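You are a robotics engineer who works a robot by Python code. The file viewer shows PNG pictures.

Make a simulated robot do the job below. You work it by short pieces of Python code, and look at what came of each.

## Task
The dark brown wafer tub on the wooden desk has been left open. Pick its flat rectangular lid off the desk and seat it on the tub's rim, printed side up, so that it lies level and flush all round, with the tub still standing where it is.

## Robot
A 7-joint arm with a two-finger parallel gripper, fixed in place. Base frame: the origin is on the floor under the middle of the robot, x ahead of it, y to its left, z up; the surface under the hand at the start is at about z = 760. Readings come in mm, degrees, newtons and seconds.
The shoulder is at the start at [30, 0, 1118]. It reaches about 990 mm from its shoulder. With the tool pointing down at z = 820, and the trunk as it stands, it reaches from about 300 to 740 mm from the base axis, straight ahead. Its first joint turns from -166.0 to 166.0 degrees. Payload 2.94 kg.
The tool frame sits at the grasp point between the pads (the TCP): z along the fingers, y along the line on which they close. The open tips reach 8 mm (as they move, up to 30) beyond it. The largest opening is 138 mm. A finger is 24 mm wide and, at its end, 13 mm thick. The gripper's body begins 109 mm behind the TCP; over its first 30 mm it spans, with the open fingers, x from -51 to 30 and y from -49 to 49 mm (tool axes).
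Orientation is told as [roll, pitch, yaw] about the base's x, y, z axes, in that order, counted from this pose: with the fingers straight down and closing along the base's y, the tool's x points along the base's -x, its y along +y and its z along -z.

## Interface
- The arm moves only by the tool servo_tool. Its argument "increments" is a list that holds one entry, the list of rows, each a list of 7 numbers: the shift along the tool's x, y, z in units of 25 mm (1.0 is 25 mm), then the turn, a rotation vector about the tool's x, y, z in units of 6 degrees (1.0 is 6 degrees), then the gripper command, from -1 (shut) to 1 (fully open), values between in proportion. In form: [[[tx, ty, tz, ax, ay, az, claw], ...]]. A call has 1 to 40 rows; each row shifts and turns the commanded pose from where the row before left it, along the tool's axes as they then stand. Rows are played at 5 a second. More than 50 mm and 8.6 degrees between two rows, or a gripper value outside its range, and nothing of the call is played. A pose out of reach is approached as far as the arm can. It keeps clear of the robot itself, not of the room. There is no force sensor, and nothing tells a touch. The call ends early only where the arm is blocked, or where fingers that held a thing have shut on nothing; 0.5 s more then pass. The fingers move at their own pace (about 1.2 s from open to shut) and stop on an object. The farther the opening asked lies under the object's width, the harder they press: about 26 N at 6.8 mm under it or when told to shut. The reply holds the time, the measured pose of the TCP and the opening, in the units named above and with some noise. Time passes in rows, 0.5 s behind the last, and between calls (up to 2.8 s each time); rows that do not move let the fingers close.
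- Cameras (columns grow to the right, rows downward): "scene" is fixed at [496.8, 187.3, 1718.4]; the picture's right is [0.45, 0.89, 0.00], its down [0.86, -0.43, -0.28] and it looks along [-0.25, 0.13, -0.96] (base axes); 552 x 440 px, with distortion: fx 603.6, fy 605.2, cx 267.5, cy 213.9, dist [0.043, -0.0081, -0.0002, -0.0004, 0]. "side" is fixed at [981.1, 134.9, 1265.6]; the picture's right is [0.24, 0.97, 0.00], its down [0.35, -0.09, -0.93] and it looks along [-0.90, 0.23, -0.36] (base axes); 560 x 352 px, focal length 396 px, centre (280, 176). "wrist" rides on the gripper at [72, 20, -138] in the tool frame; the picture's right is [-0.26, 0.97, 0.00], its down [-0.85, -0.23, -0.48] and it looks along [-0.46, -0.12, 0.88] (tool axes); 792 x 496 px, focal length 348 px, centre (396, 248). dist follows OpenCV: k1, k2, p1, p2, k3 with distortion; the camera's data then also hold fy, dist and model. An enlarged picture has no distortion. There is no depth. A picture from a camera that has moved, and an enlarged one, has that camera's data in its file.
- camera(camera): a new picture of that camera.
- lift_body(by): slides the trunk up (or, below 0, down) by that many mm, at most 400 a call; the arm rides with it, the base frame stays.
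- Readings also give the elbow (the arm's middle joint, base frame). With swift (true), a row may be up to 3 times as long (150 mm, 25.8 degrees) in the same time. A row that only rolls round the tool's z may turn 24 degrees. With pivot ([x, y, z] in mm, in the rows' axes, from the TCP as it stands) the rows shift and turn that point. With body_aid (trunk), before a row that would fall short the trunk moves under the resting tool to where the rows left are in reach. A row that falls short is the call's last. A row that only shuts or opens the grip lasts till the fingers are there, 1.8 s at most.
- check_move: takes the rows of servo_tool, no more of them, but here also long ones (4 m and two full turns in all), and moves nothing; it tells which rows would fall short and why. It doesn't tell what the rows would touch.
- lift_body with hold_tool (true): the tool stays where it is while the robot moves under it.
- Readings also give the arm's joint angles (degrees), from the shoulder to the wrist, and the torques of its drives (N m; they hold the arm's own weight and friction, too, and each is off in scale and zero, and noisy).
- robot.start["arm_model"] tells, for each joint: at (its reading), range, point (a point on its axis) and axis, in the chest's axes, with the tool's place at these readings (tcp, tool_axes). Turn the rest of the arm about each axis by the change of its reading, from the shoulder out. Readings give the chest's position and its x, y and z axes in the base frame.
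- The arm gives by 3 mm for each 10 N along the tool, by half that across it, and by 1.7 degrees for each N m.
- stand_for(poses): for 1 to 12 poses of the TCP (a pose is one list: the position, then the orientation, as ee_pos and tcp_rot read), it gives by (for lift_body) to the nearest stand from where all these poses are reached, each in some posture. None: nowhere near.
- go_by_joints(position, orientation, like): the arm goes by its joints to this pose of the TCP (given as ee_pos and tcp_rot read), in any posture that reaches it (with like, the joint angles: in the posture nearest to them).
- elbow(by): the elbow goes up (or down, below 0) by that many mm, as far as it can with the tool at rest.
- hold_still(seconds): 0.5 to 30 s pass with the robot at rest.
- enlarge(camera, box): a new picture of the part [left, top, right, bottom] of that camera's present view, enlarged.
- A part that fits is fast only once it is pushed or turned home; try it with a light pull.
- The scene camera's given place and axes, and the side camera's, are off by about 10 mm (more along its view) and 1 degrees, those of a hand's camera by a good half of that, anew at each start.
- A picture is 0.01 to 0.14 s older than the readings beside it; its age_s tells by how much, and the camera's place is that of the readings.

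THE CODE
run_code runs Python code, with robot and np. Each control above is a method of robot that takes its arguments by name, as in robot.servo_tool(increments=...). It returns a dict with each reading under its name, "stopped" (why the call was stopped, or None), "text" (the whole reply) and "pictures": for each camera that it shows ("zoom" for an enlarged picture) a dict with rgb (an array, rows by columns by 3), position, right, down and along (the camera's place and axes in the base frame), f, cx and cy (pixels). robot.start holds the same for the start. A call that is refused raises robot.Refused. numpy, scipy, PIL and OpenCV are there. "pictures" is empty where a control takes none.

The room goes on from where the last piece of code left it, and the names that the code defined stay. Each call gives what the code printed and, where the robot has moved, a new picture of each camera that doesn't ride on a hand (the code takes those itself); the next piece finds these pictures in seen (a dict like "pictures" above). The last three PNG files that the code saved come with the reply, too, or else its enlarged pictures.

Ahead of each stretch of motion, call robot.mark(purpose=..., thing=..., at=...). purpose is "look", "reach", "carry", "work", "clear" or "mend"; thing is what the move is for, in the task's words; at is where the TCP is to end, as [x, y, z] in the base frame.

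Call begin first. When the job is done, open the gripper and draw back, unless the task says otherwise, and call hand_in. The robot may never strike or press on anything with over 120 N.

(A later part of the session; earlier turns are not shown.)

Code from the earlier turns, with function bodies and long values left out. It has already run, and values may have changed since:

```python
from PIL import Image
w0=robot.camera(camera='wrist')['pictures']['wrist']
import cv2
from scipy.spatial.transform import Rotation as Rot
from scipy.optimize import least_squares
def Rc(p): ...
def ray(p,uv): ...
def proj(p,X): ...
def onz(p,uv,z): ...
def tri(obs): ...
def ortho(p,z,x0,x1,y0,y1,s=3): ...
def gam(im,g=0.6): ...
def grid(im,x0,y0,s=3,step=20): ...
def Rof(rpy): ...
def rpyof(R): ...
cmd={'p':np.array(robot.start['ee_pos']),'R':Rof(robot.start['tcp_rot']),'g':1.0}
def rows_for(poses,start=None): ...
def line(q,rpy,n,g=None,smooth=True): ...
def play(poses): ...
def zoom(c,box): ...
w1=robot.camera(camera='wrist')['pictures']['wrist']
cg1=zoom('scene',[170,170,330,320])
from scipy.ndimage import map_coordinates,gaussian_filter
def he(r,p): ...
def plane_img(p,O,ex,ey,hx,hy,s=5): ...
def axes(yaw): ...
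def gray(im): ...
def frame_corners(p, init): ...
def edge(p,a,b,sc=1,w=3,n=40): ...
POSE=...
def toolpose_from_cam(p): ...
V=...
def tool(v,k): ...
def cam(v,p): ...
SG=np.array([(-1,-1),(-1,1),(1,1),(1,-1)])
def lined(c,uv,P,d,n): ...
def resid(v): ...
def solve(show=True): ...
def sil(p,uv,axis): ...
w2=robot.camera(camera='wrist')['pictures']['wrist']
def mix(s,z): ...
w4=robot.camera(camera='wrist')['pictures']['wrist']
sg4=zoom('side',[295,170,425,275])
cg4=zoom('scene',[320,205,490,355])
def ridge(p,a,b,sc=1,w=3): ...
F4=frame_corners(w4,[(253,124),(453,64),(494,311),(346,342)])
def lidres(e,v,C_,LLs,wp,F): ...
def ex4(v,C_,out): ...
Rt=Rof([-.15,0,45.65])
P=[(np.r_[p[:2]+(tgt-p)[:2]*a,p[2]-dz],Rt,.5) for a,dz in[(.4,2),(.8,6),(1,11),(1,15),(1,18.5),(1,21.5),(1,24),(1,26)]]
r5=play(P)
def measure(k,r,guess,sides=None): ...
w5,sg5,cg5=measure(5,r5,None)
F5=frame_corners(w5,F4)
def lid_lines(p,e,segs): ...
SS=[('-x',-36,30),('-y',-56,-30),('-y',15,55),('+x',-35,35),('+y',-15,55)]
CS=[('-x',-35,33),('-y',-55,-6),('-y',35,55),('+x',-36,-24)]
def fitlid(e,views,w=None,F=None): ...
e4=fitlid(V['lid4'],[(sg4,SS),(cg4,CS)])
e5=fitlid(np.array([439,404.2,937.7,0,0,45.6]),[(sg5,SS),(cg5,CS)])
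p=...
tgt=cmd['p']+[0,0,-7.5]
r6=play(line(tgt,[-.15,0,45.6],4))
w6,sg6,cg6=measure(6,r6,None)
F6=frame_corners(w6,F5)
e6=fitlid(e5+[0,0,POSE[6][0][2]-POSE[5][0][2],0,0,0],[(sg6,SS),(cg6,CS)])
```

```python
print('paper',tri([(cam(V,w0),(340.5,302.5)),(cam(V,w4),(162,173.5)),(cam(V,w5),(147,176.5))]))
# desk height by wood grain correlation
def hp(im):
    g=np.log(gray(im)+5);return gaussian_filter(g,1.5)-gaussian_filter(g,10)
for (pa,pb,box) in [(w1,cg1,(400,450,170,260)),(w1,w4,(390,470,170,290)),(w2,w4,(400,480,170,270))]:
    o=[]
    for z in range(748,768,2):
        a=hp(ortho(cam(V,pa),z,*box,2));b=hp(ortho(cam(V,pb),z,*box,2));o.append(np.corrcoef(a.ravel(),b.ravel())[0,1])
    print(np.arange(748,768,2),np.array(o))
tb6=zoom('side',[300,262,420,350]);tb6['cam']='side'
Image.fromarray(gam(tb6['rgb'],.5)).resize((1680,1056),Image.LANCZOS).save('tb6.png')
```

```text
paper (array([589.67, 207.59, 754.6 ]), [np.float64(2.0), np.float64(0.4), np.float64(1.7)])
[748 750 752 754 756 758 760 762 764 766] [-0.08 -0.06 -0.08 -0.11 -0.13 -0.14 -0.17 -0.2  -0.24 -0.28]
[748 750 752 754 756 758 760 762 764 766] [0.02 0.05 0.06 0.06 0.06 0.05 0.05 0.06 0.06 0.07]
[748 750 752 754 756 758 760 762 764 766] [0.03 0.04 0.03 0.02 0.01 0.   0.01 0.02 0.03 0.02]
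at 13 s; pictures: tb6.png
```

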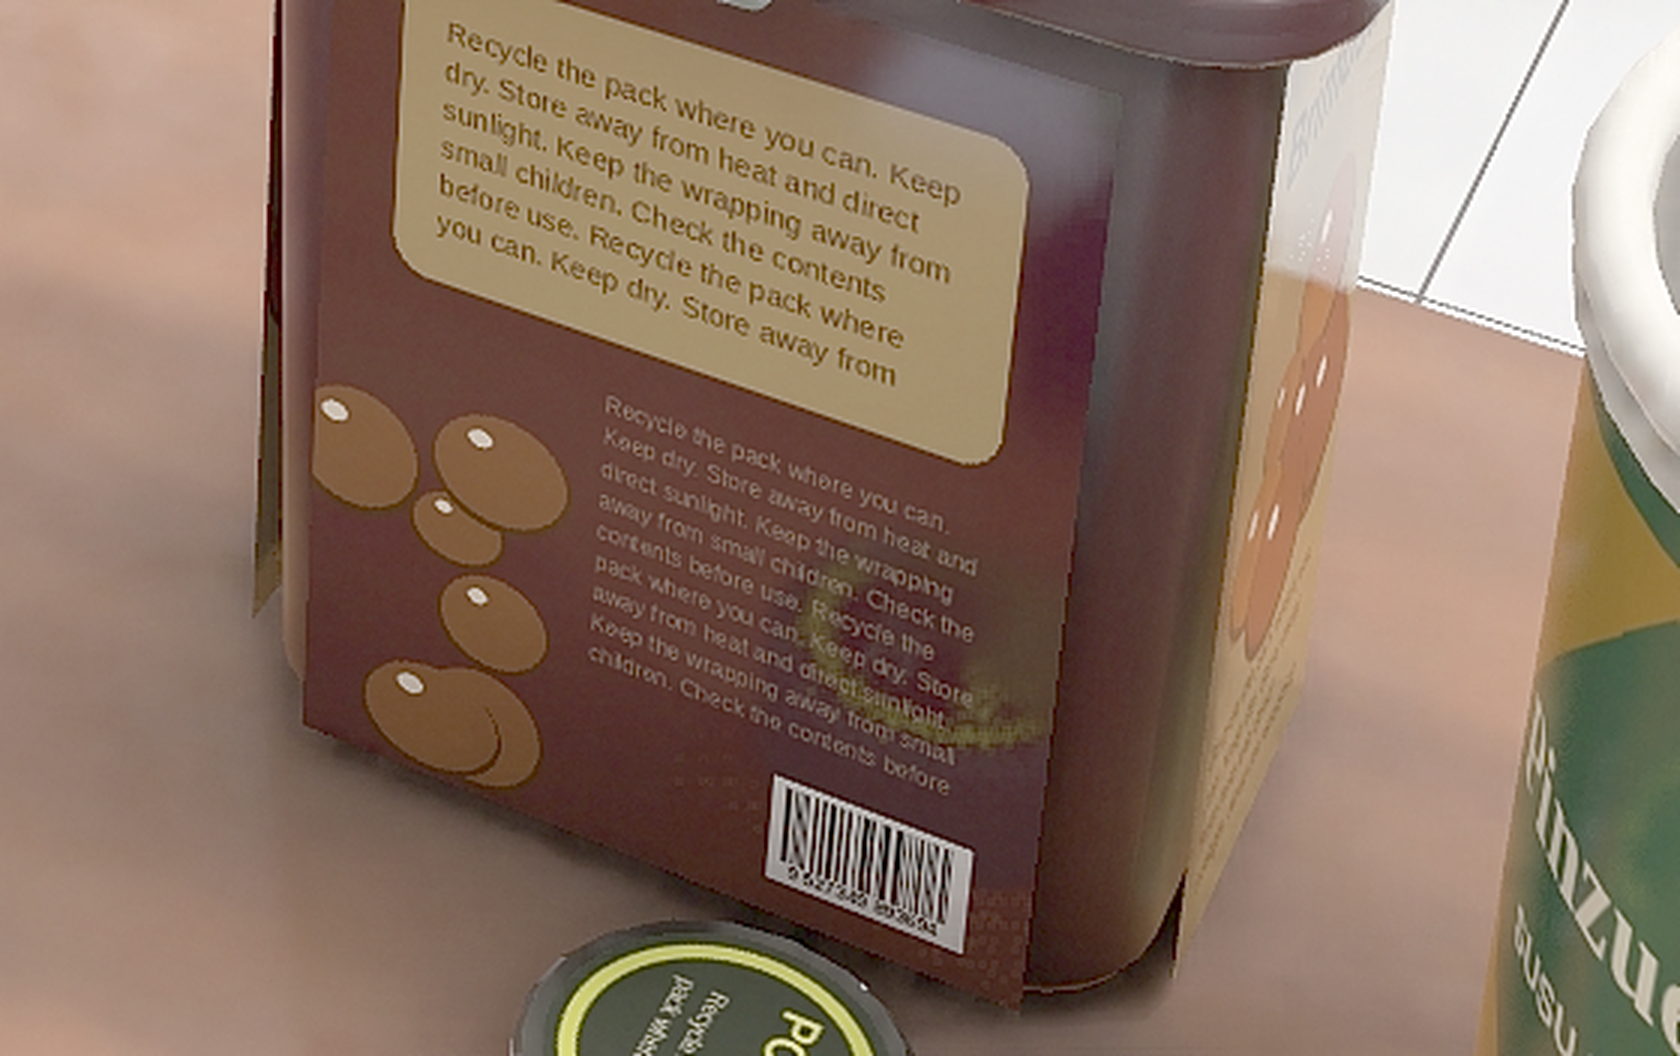

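```python
tgt=np.r_[cmd['p'][:2],944.5]
robot.mark(purpose='work',thing='lid',at=[float(x) for x in tgt])
r7=play(line(tgt,[-.15,0,45.6],5))
w7,sg7,cg7=measure(7,r7,None)
F7=frame_corners(w7,F5);print(F7-F5)
e7=fitlid(e5+[0,0,POSE[7][0][2]-POSE[5][0][2],0,0,0],[(sg7,SS),(cg7,CS)])
tb7=zoom('side',[300,262,420,350]);tb7['cam']='side'
def tubshift(a,b):
    pts=np.float32([[335,410],[480,438],[410,682],[477,596],[870,865],[700,200],[1322,372]])/3
    q,st,_=cv2.calcOpticalFlowPyrLK(gray(a['rgb']).astype(np.uint8),gray(b['rgb']).astype(np.uint8),pts,None,winSize=(15,15),maxLevel=2)
    return q-pts
print(tubshift(tb6,tb7),'px; f',tb7['f'])
```

```text
clock: 14.7
ee_pos: [441.8, 405.3, 943.5]
tcp_rot: [-0.1, -0.1, 45.8]
gripper_width: 122.1
joint angles: [-28.1, 43.1, 26.0, 81.0, -20.4, 60.5, 12.2]
joint torques: [0.23, -20.47, 1.25, -6.75, 0.35, 0.12, 0.22]
elbow: [258.7, 139.4, 1361.2]
joints allow a turn about the tool's z of: [200.0, -210.0]
trunk travel left (down, up): [-339.0, 115.0]
chest position: [-0.3, -0.0, 1118.9]
chest axes: [[1.0, 0.0, -0.0001], [0.0, 1.0, 0.0001], [0.0001, -0.0001, 1.0]]
stopped None cmd [440.47 404.46 944.5 ] [-0.15  0.   45.6 ]
tool [440.3  404.81 943.84] [-0.13 -0.05 45.83]
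[[-0.47  0.44]
 [ 0.26  0.23]
 [-0.1  -0.24]
 [ 0.13 -0.34]]
lid [440.63 403.32 940.51  -0.3    0.37  45.68] offset along/across/up [ 0.63 -0.55 16.16] yaw diff 0.2 res 0.3
[[ 0.12  0.12]
 [ 0.16  0.13]
 [ 0.13  0.09]
 [ 0.18  0.1 ]
 [ 0.03  2.11]
 [-0.61 -0.02]
 [ 0.12  0.03]] px; f 1585.7
at 15 s; pictures: scene, side, w.png, s.png, c.png
```

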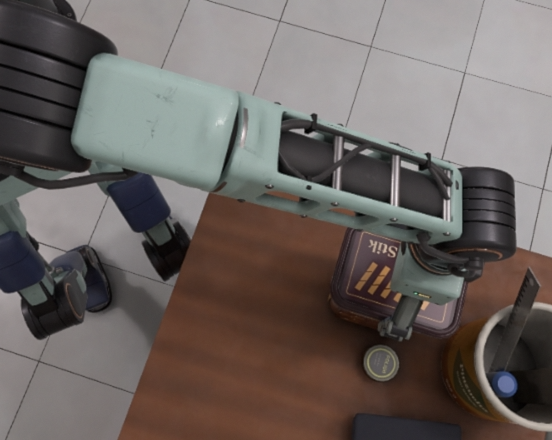

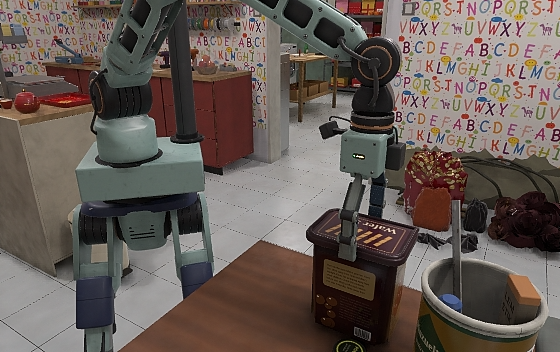

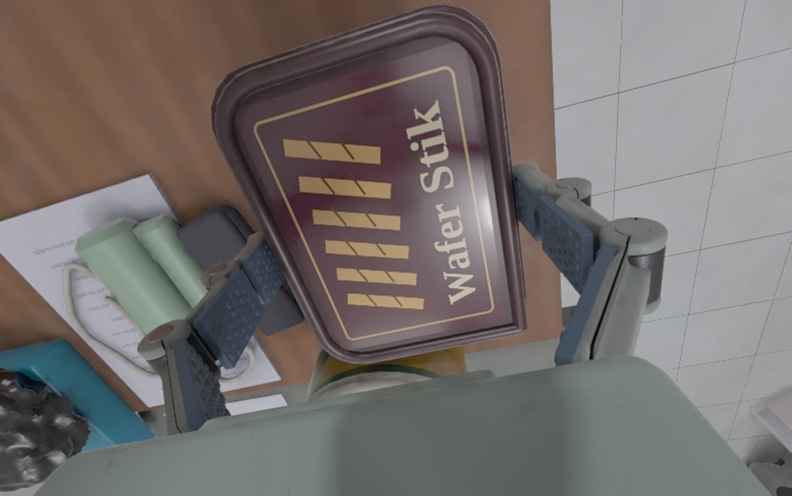

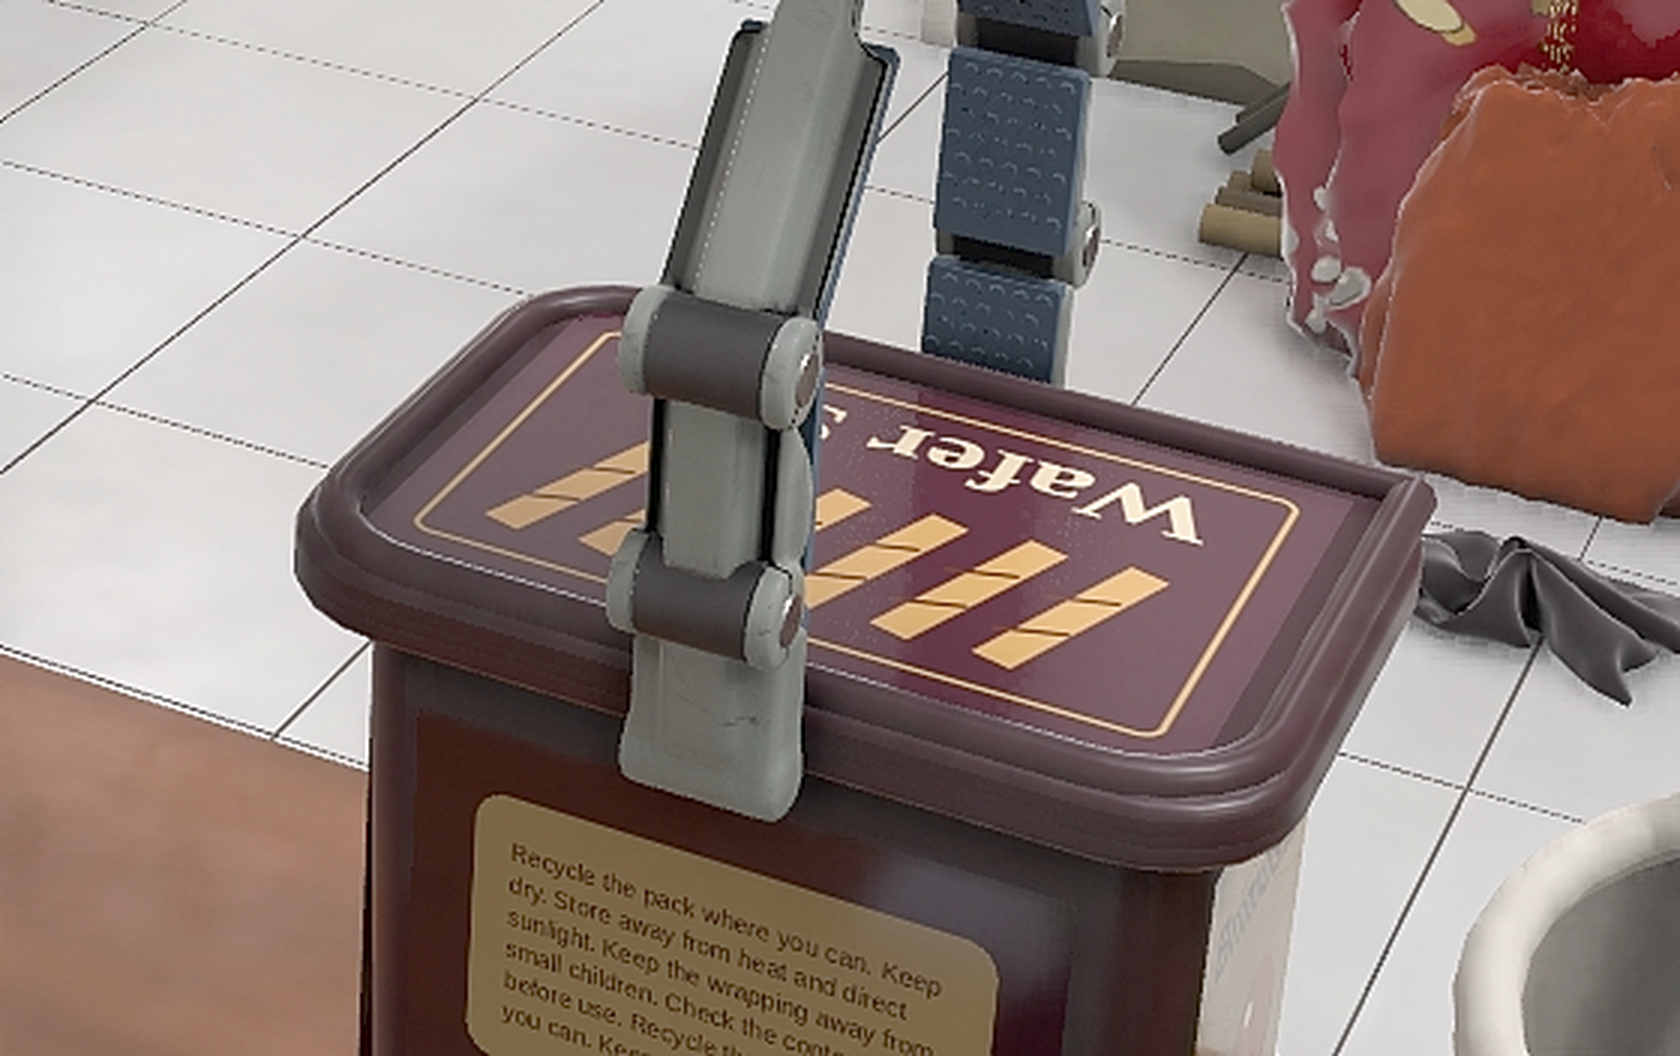

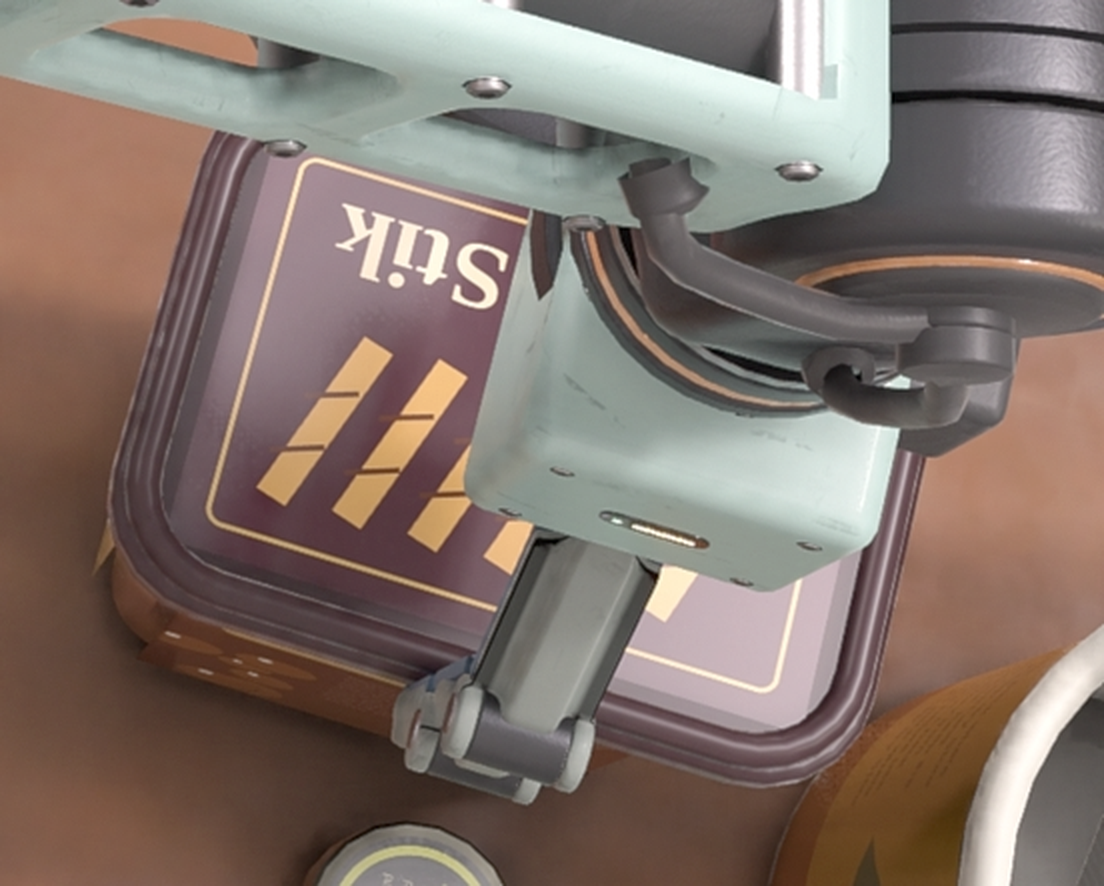

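```python
xy=cmd['p'][:2]+[-0.5,0]
robot.mark(purpose='work',thing='lid',at=[float(xy[0]),float(xy[1]),941.])
Rt=Rof([0,-.15,45.5])
P=[(np.r_[xy,z],Rt,.5) for z in (948,951,951,948,944.5,941,937,933,929,926,924,924)]
r8=play(P)
w8,sg8,cg8=measure(8,r8,None)
F8=frame_corners(w8,F5);print(F8-F5)
e8=fitlid(e6,[(sg8,SS),(cg8,CS)])
tb8=zoom('side',[300,262,420,350]);print(tubshift(tb6,tb8))
```

```text
clock: 17.2
ee_pos: [441.7, 405.2, 935.0]
tcp_rot: [-0.3, -0.8, 45.2]
gripper_width: 121.6
joint angles: [-27.3, 44.0, 27.2, 81.6, -22.2, 59.0, 14.0]
joint torques: [0.5, -9.03, -0.85, -0.98, 0.24, -0.14, 0.09]
elbow: [264.0, 141.0, 1355.5]
joints allow a turn about the tool's z of: [210.0, -210.0]
trunk travel left (down, up): [-339.0, 115.0]
chest position: [-0.5, -0.5, 1118.2]
chest axes: [[1.0, 0.0, 0.0013], [0.0, 1.0, 0.0017], [-0.0013, -0.0017, 1.0]]
stopped None cmd [439.97 404.46 924.  ] [ 0.   -0.15 45.5 ]
tool [440.44 404.67 934.98] [-0.24 -0.74 45.3 ]
[[-5.53  2.39]
 [ 2.03 -0.06]
 [ 2.23  5.39]
 [-0.79  5.03]]
lid [440.38 403.8  938.02  -0.03  -0.02  45.19] offset along/across/up [ 0.8  -0.04 13.68] yaw diff -0.29 res 0.3
[[ 0.32  0.3 ]
 [ 0.37  0.28]
 [ 0.25  0.23]
 [ 0.36  0.29]
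 [ 1.   -5.64]
 [ 1.    0.37]
 [ 0.35  0.18]]
at 17 s; pictures: scene, side, w.png, s.png, c.png
```

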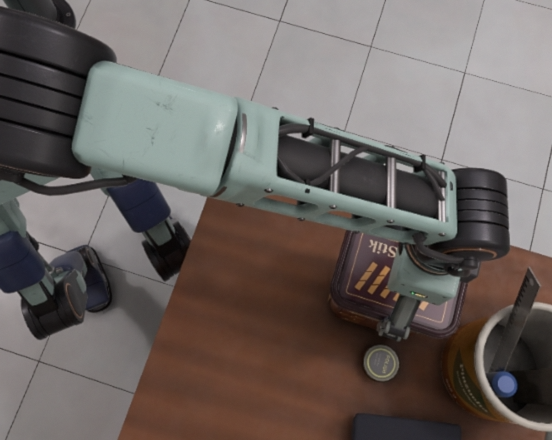

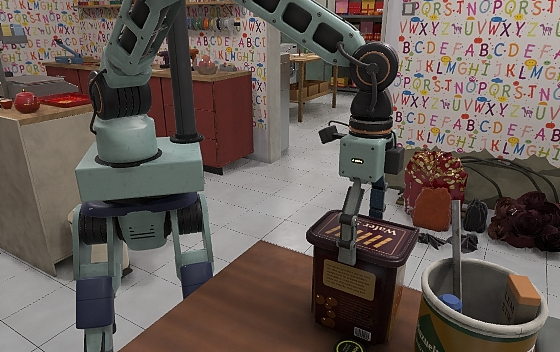

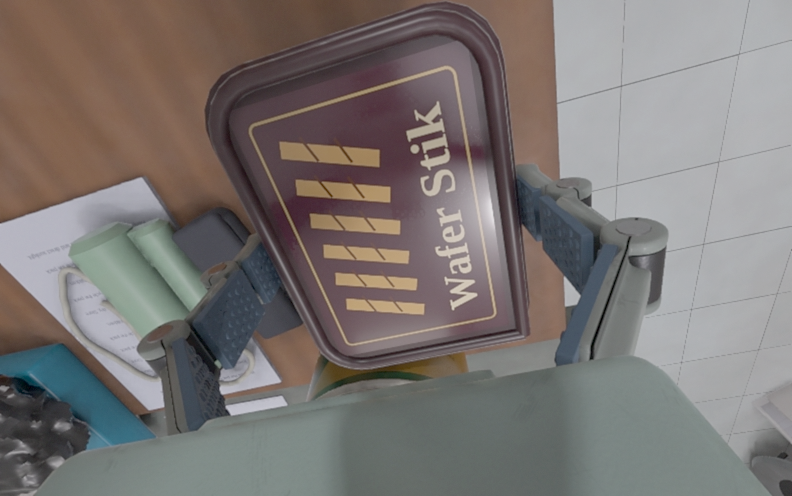

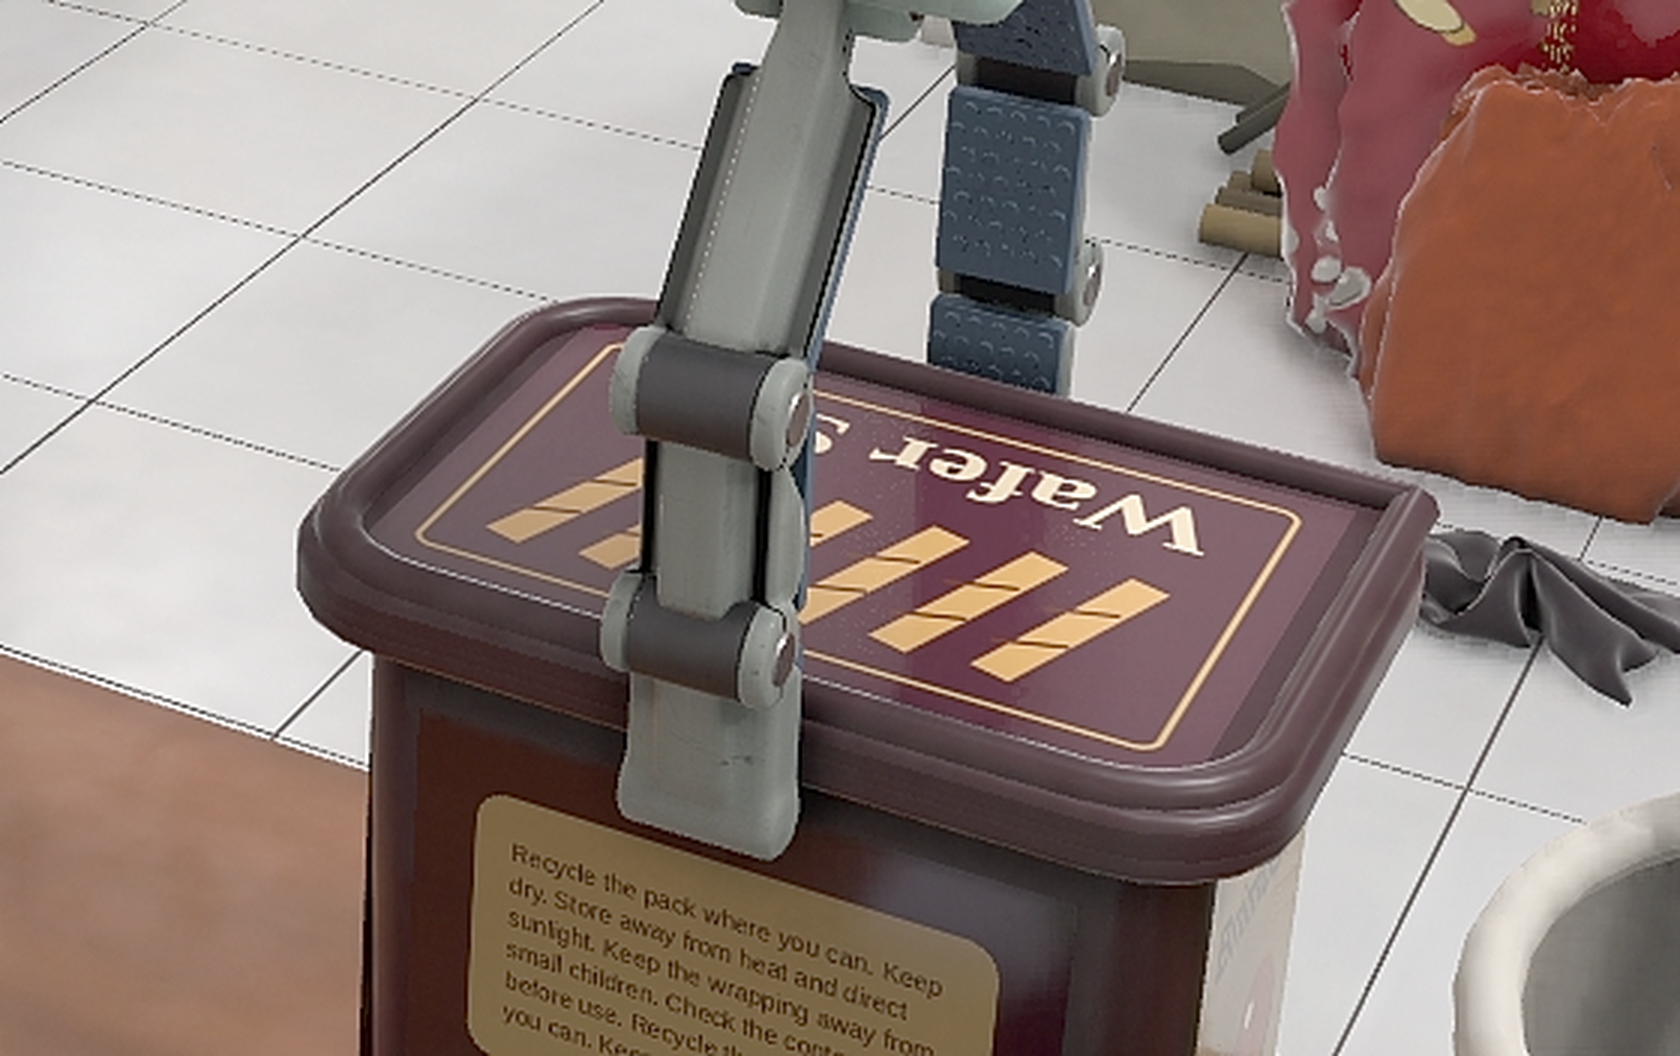

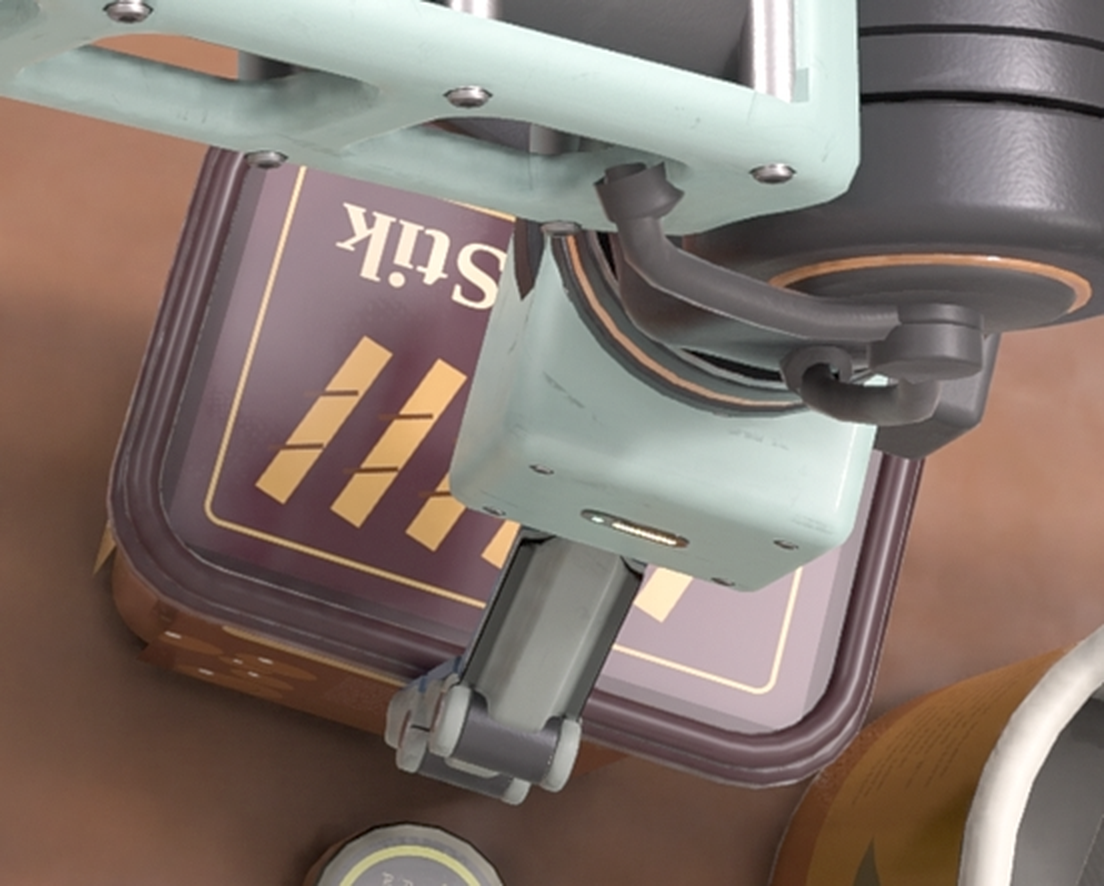

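```python
xy=cmd['p'][:2].copy()
robot.mark(purpose='clear',thing='lid',at=[float(xy[0]),float(xy[1]),1070.])
Rt=Rof([-.1,-.5,45.4])
P=[(np.r_[xy,z],Rt,g) for z,g in ((929,.5),(933.5,.5),(933.5,1),(938,1),(950,1),(972,1),(1000,1),(1028,1),(1051,1),(1065,1),(1070,1))]
r9=play(P)
w9,sg9,cg9=measure(9,r9,None)
ex,ey=axes(e8[5]);F9=frame_corners(w9,proj(cam(V,w9),e8[:3]+SG[:,:1]*V['ab'][0]*ex+SG[:,1:]*V['ab'][1]*ey)-.5)
e9=fitlid(e8,[(sg9,[('-x',-35,35),('+x',-35,35),('-y',-55,55),('+y',-55,55)])],w9,F9)
tb9=zoom('side',[300,262,420,350]);print(tubshift(tb6,tb9)[:4])
```

```text
clock: 20.0
ee_pos: [440.0, 403.7, 1069.2]
tcp_rot: [-0.2, -0.8, 45.2]
gripper_width: 137.5
joint angles: [-26.7, 35.9, 29.5, 72.1, -17.6, 75.6, 10.3]
joint torques: [0.21, -18.62, 0.34, -6.89, 0.15, 0.11, 0.18]
elbow: [230.7, 121.5, 1395.3]
joints allow a turn about the tool's z of: [180.0, -200.0]
trunk travel left (down, up): [-339.0, 115.0]
chest position: [-2.2, 0.6, 1118.5]
chest axes: [[1.0, 0.0, 0.0001], [0.0, 1.0, 0.0001], [-0.0001, -0.0001, 1.0]]
stopped None cmd [ 439.97  404.46 1070.  ] [-0.1 -0.5 45.4]
tool [ 439.56  403.79 1069.96] [-0.15 -0.77 45.26]
lid [439.37 403.68 937.64   0.01   0.03  45.25] offset along/across/up [ 0.    0.59 13.3 ] yaw diff -0.23 res 1.5
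[[0.26 0.24]
 [0.33 0.23]
 [0.25 0.18]
 [0.33 0.23]]
at 20 s; pictures: scene, side, w.png, s.png, c.png
```

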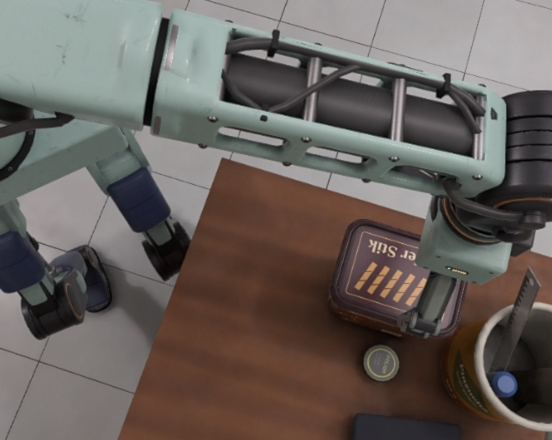

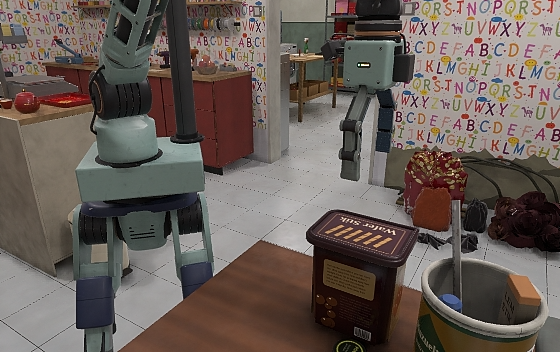

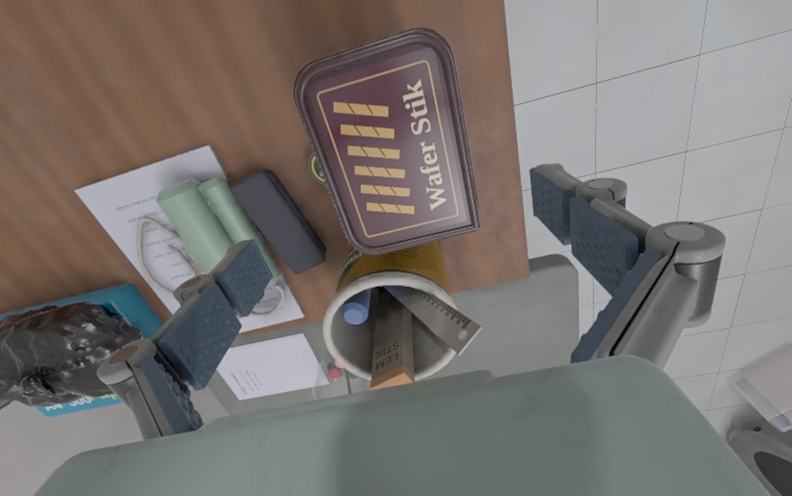

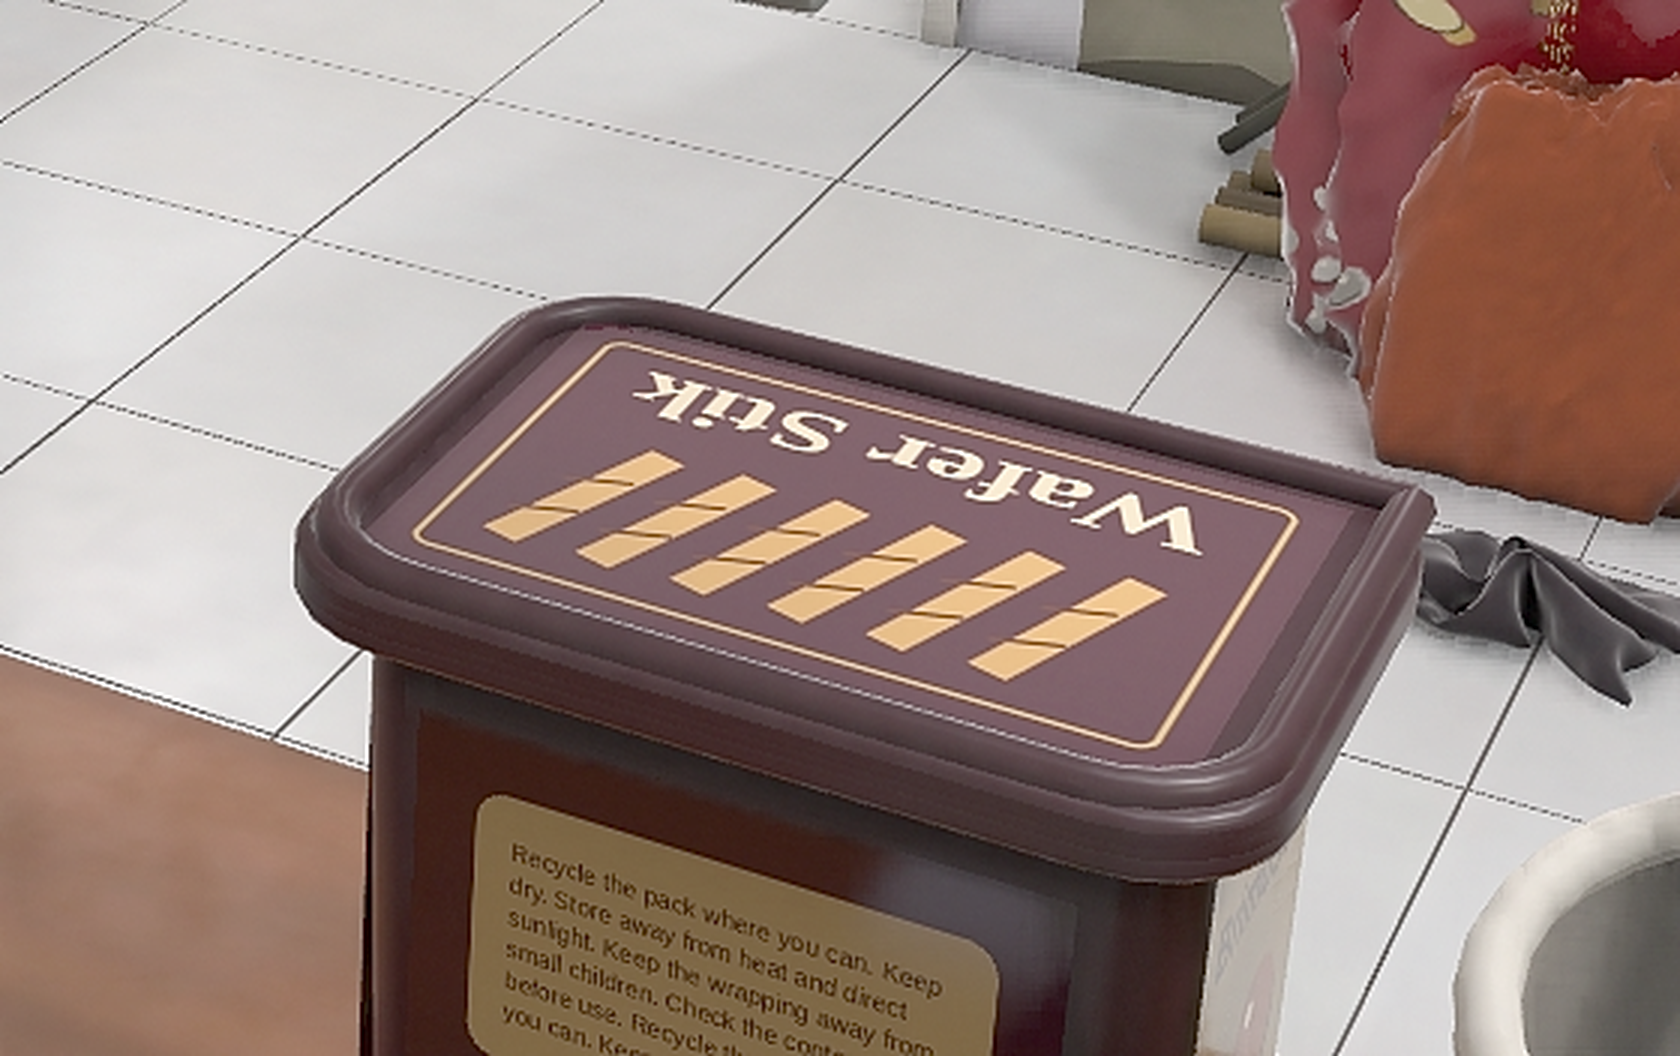

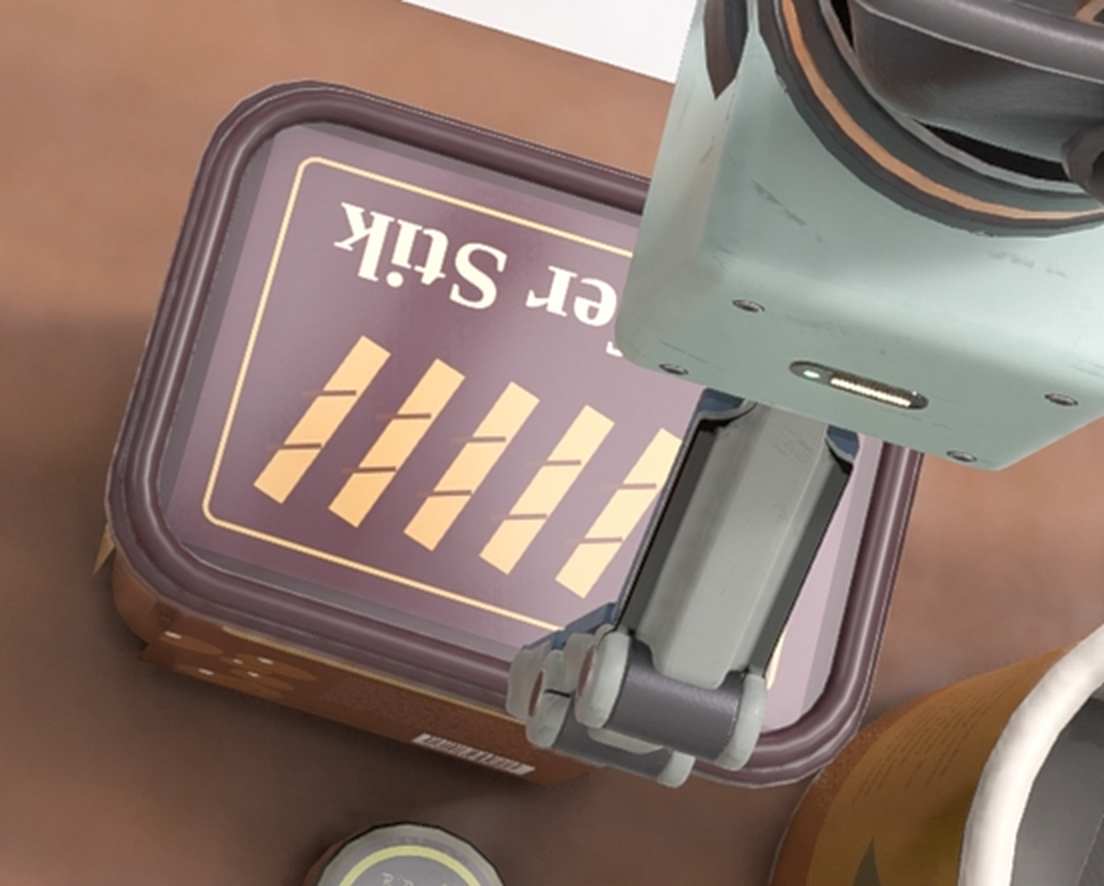

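Request:
hand_in()

```text
Handed in.
```

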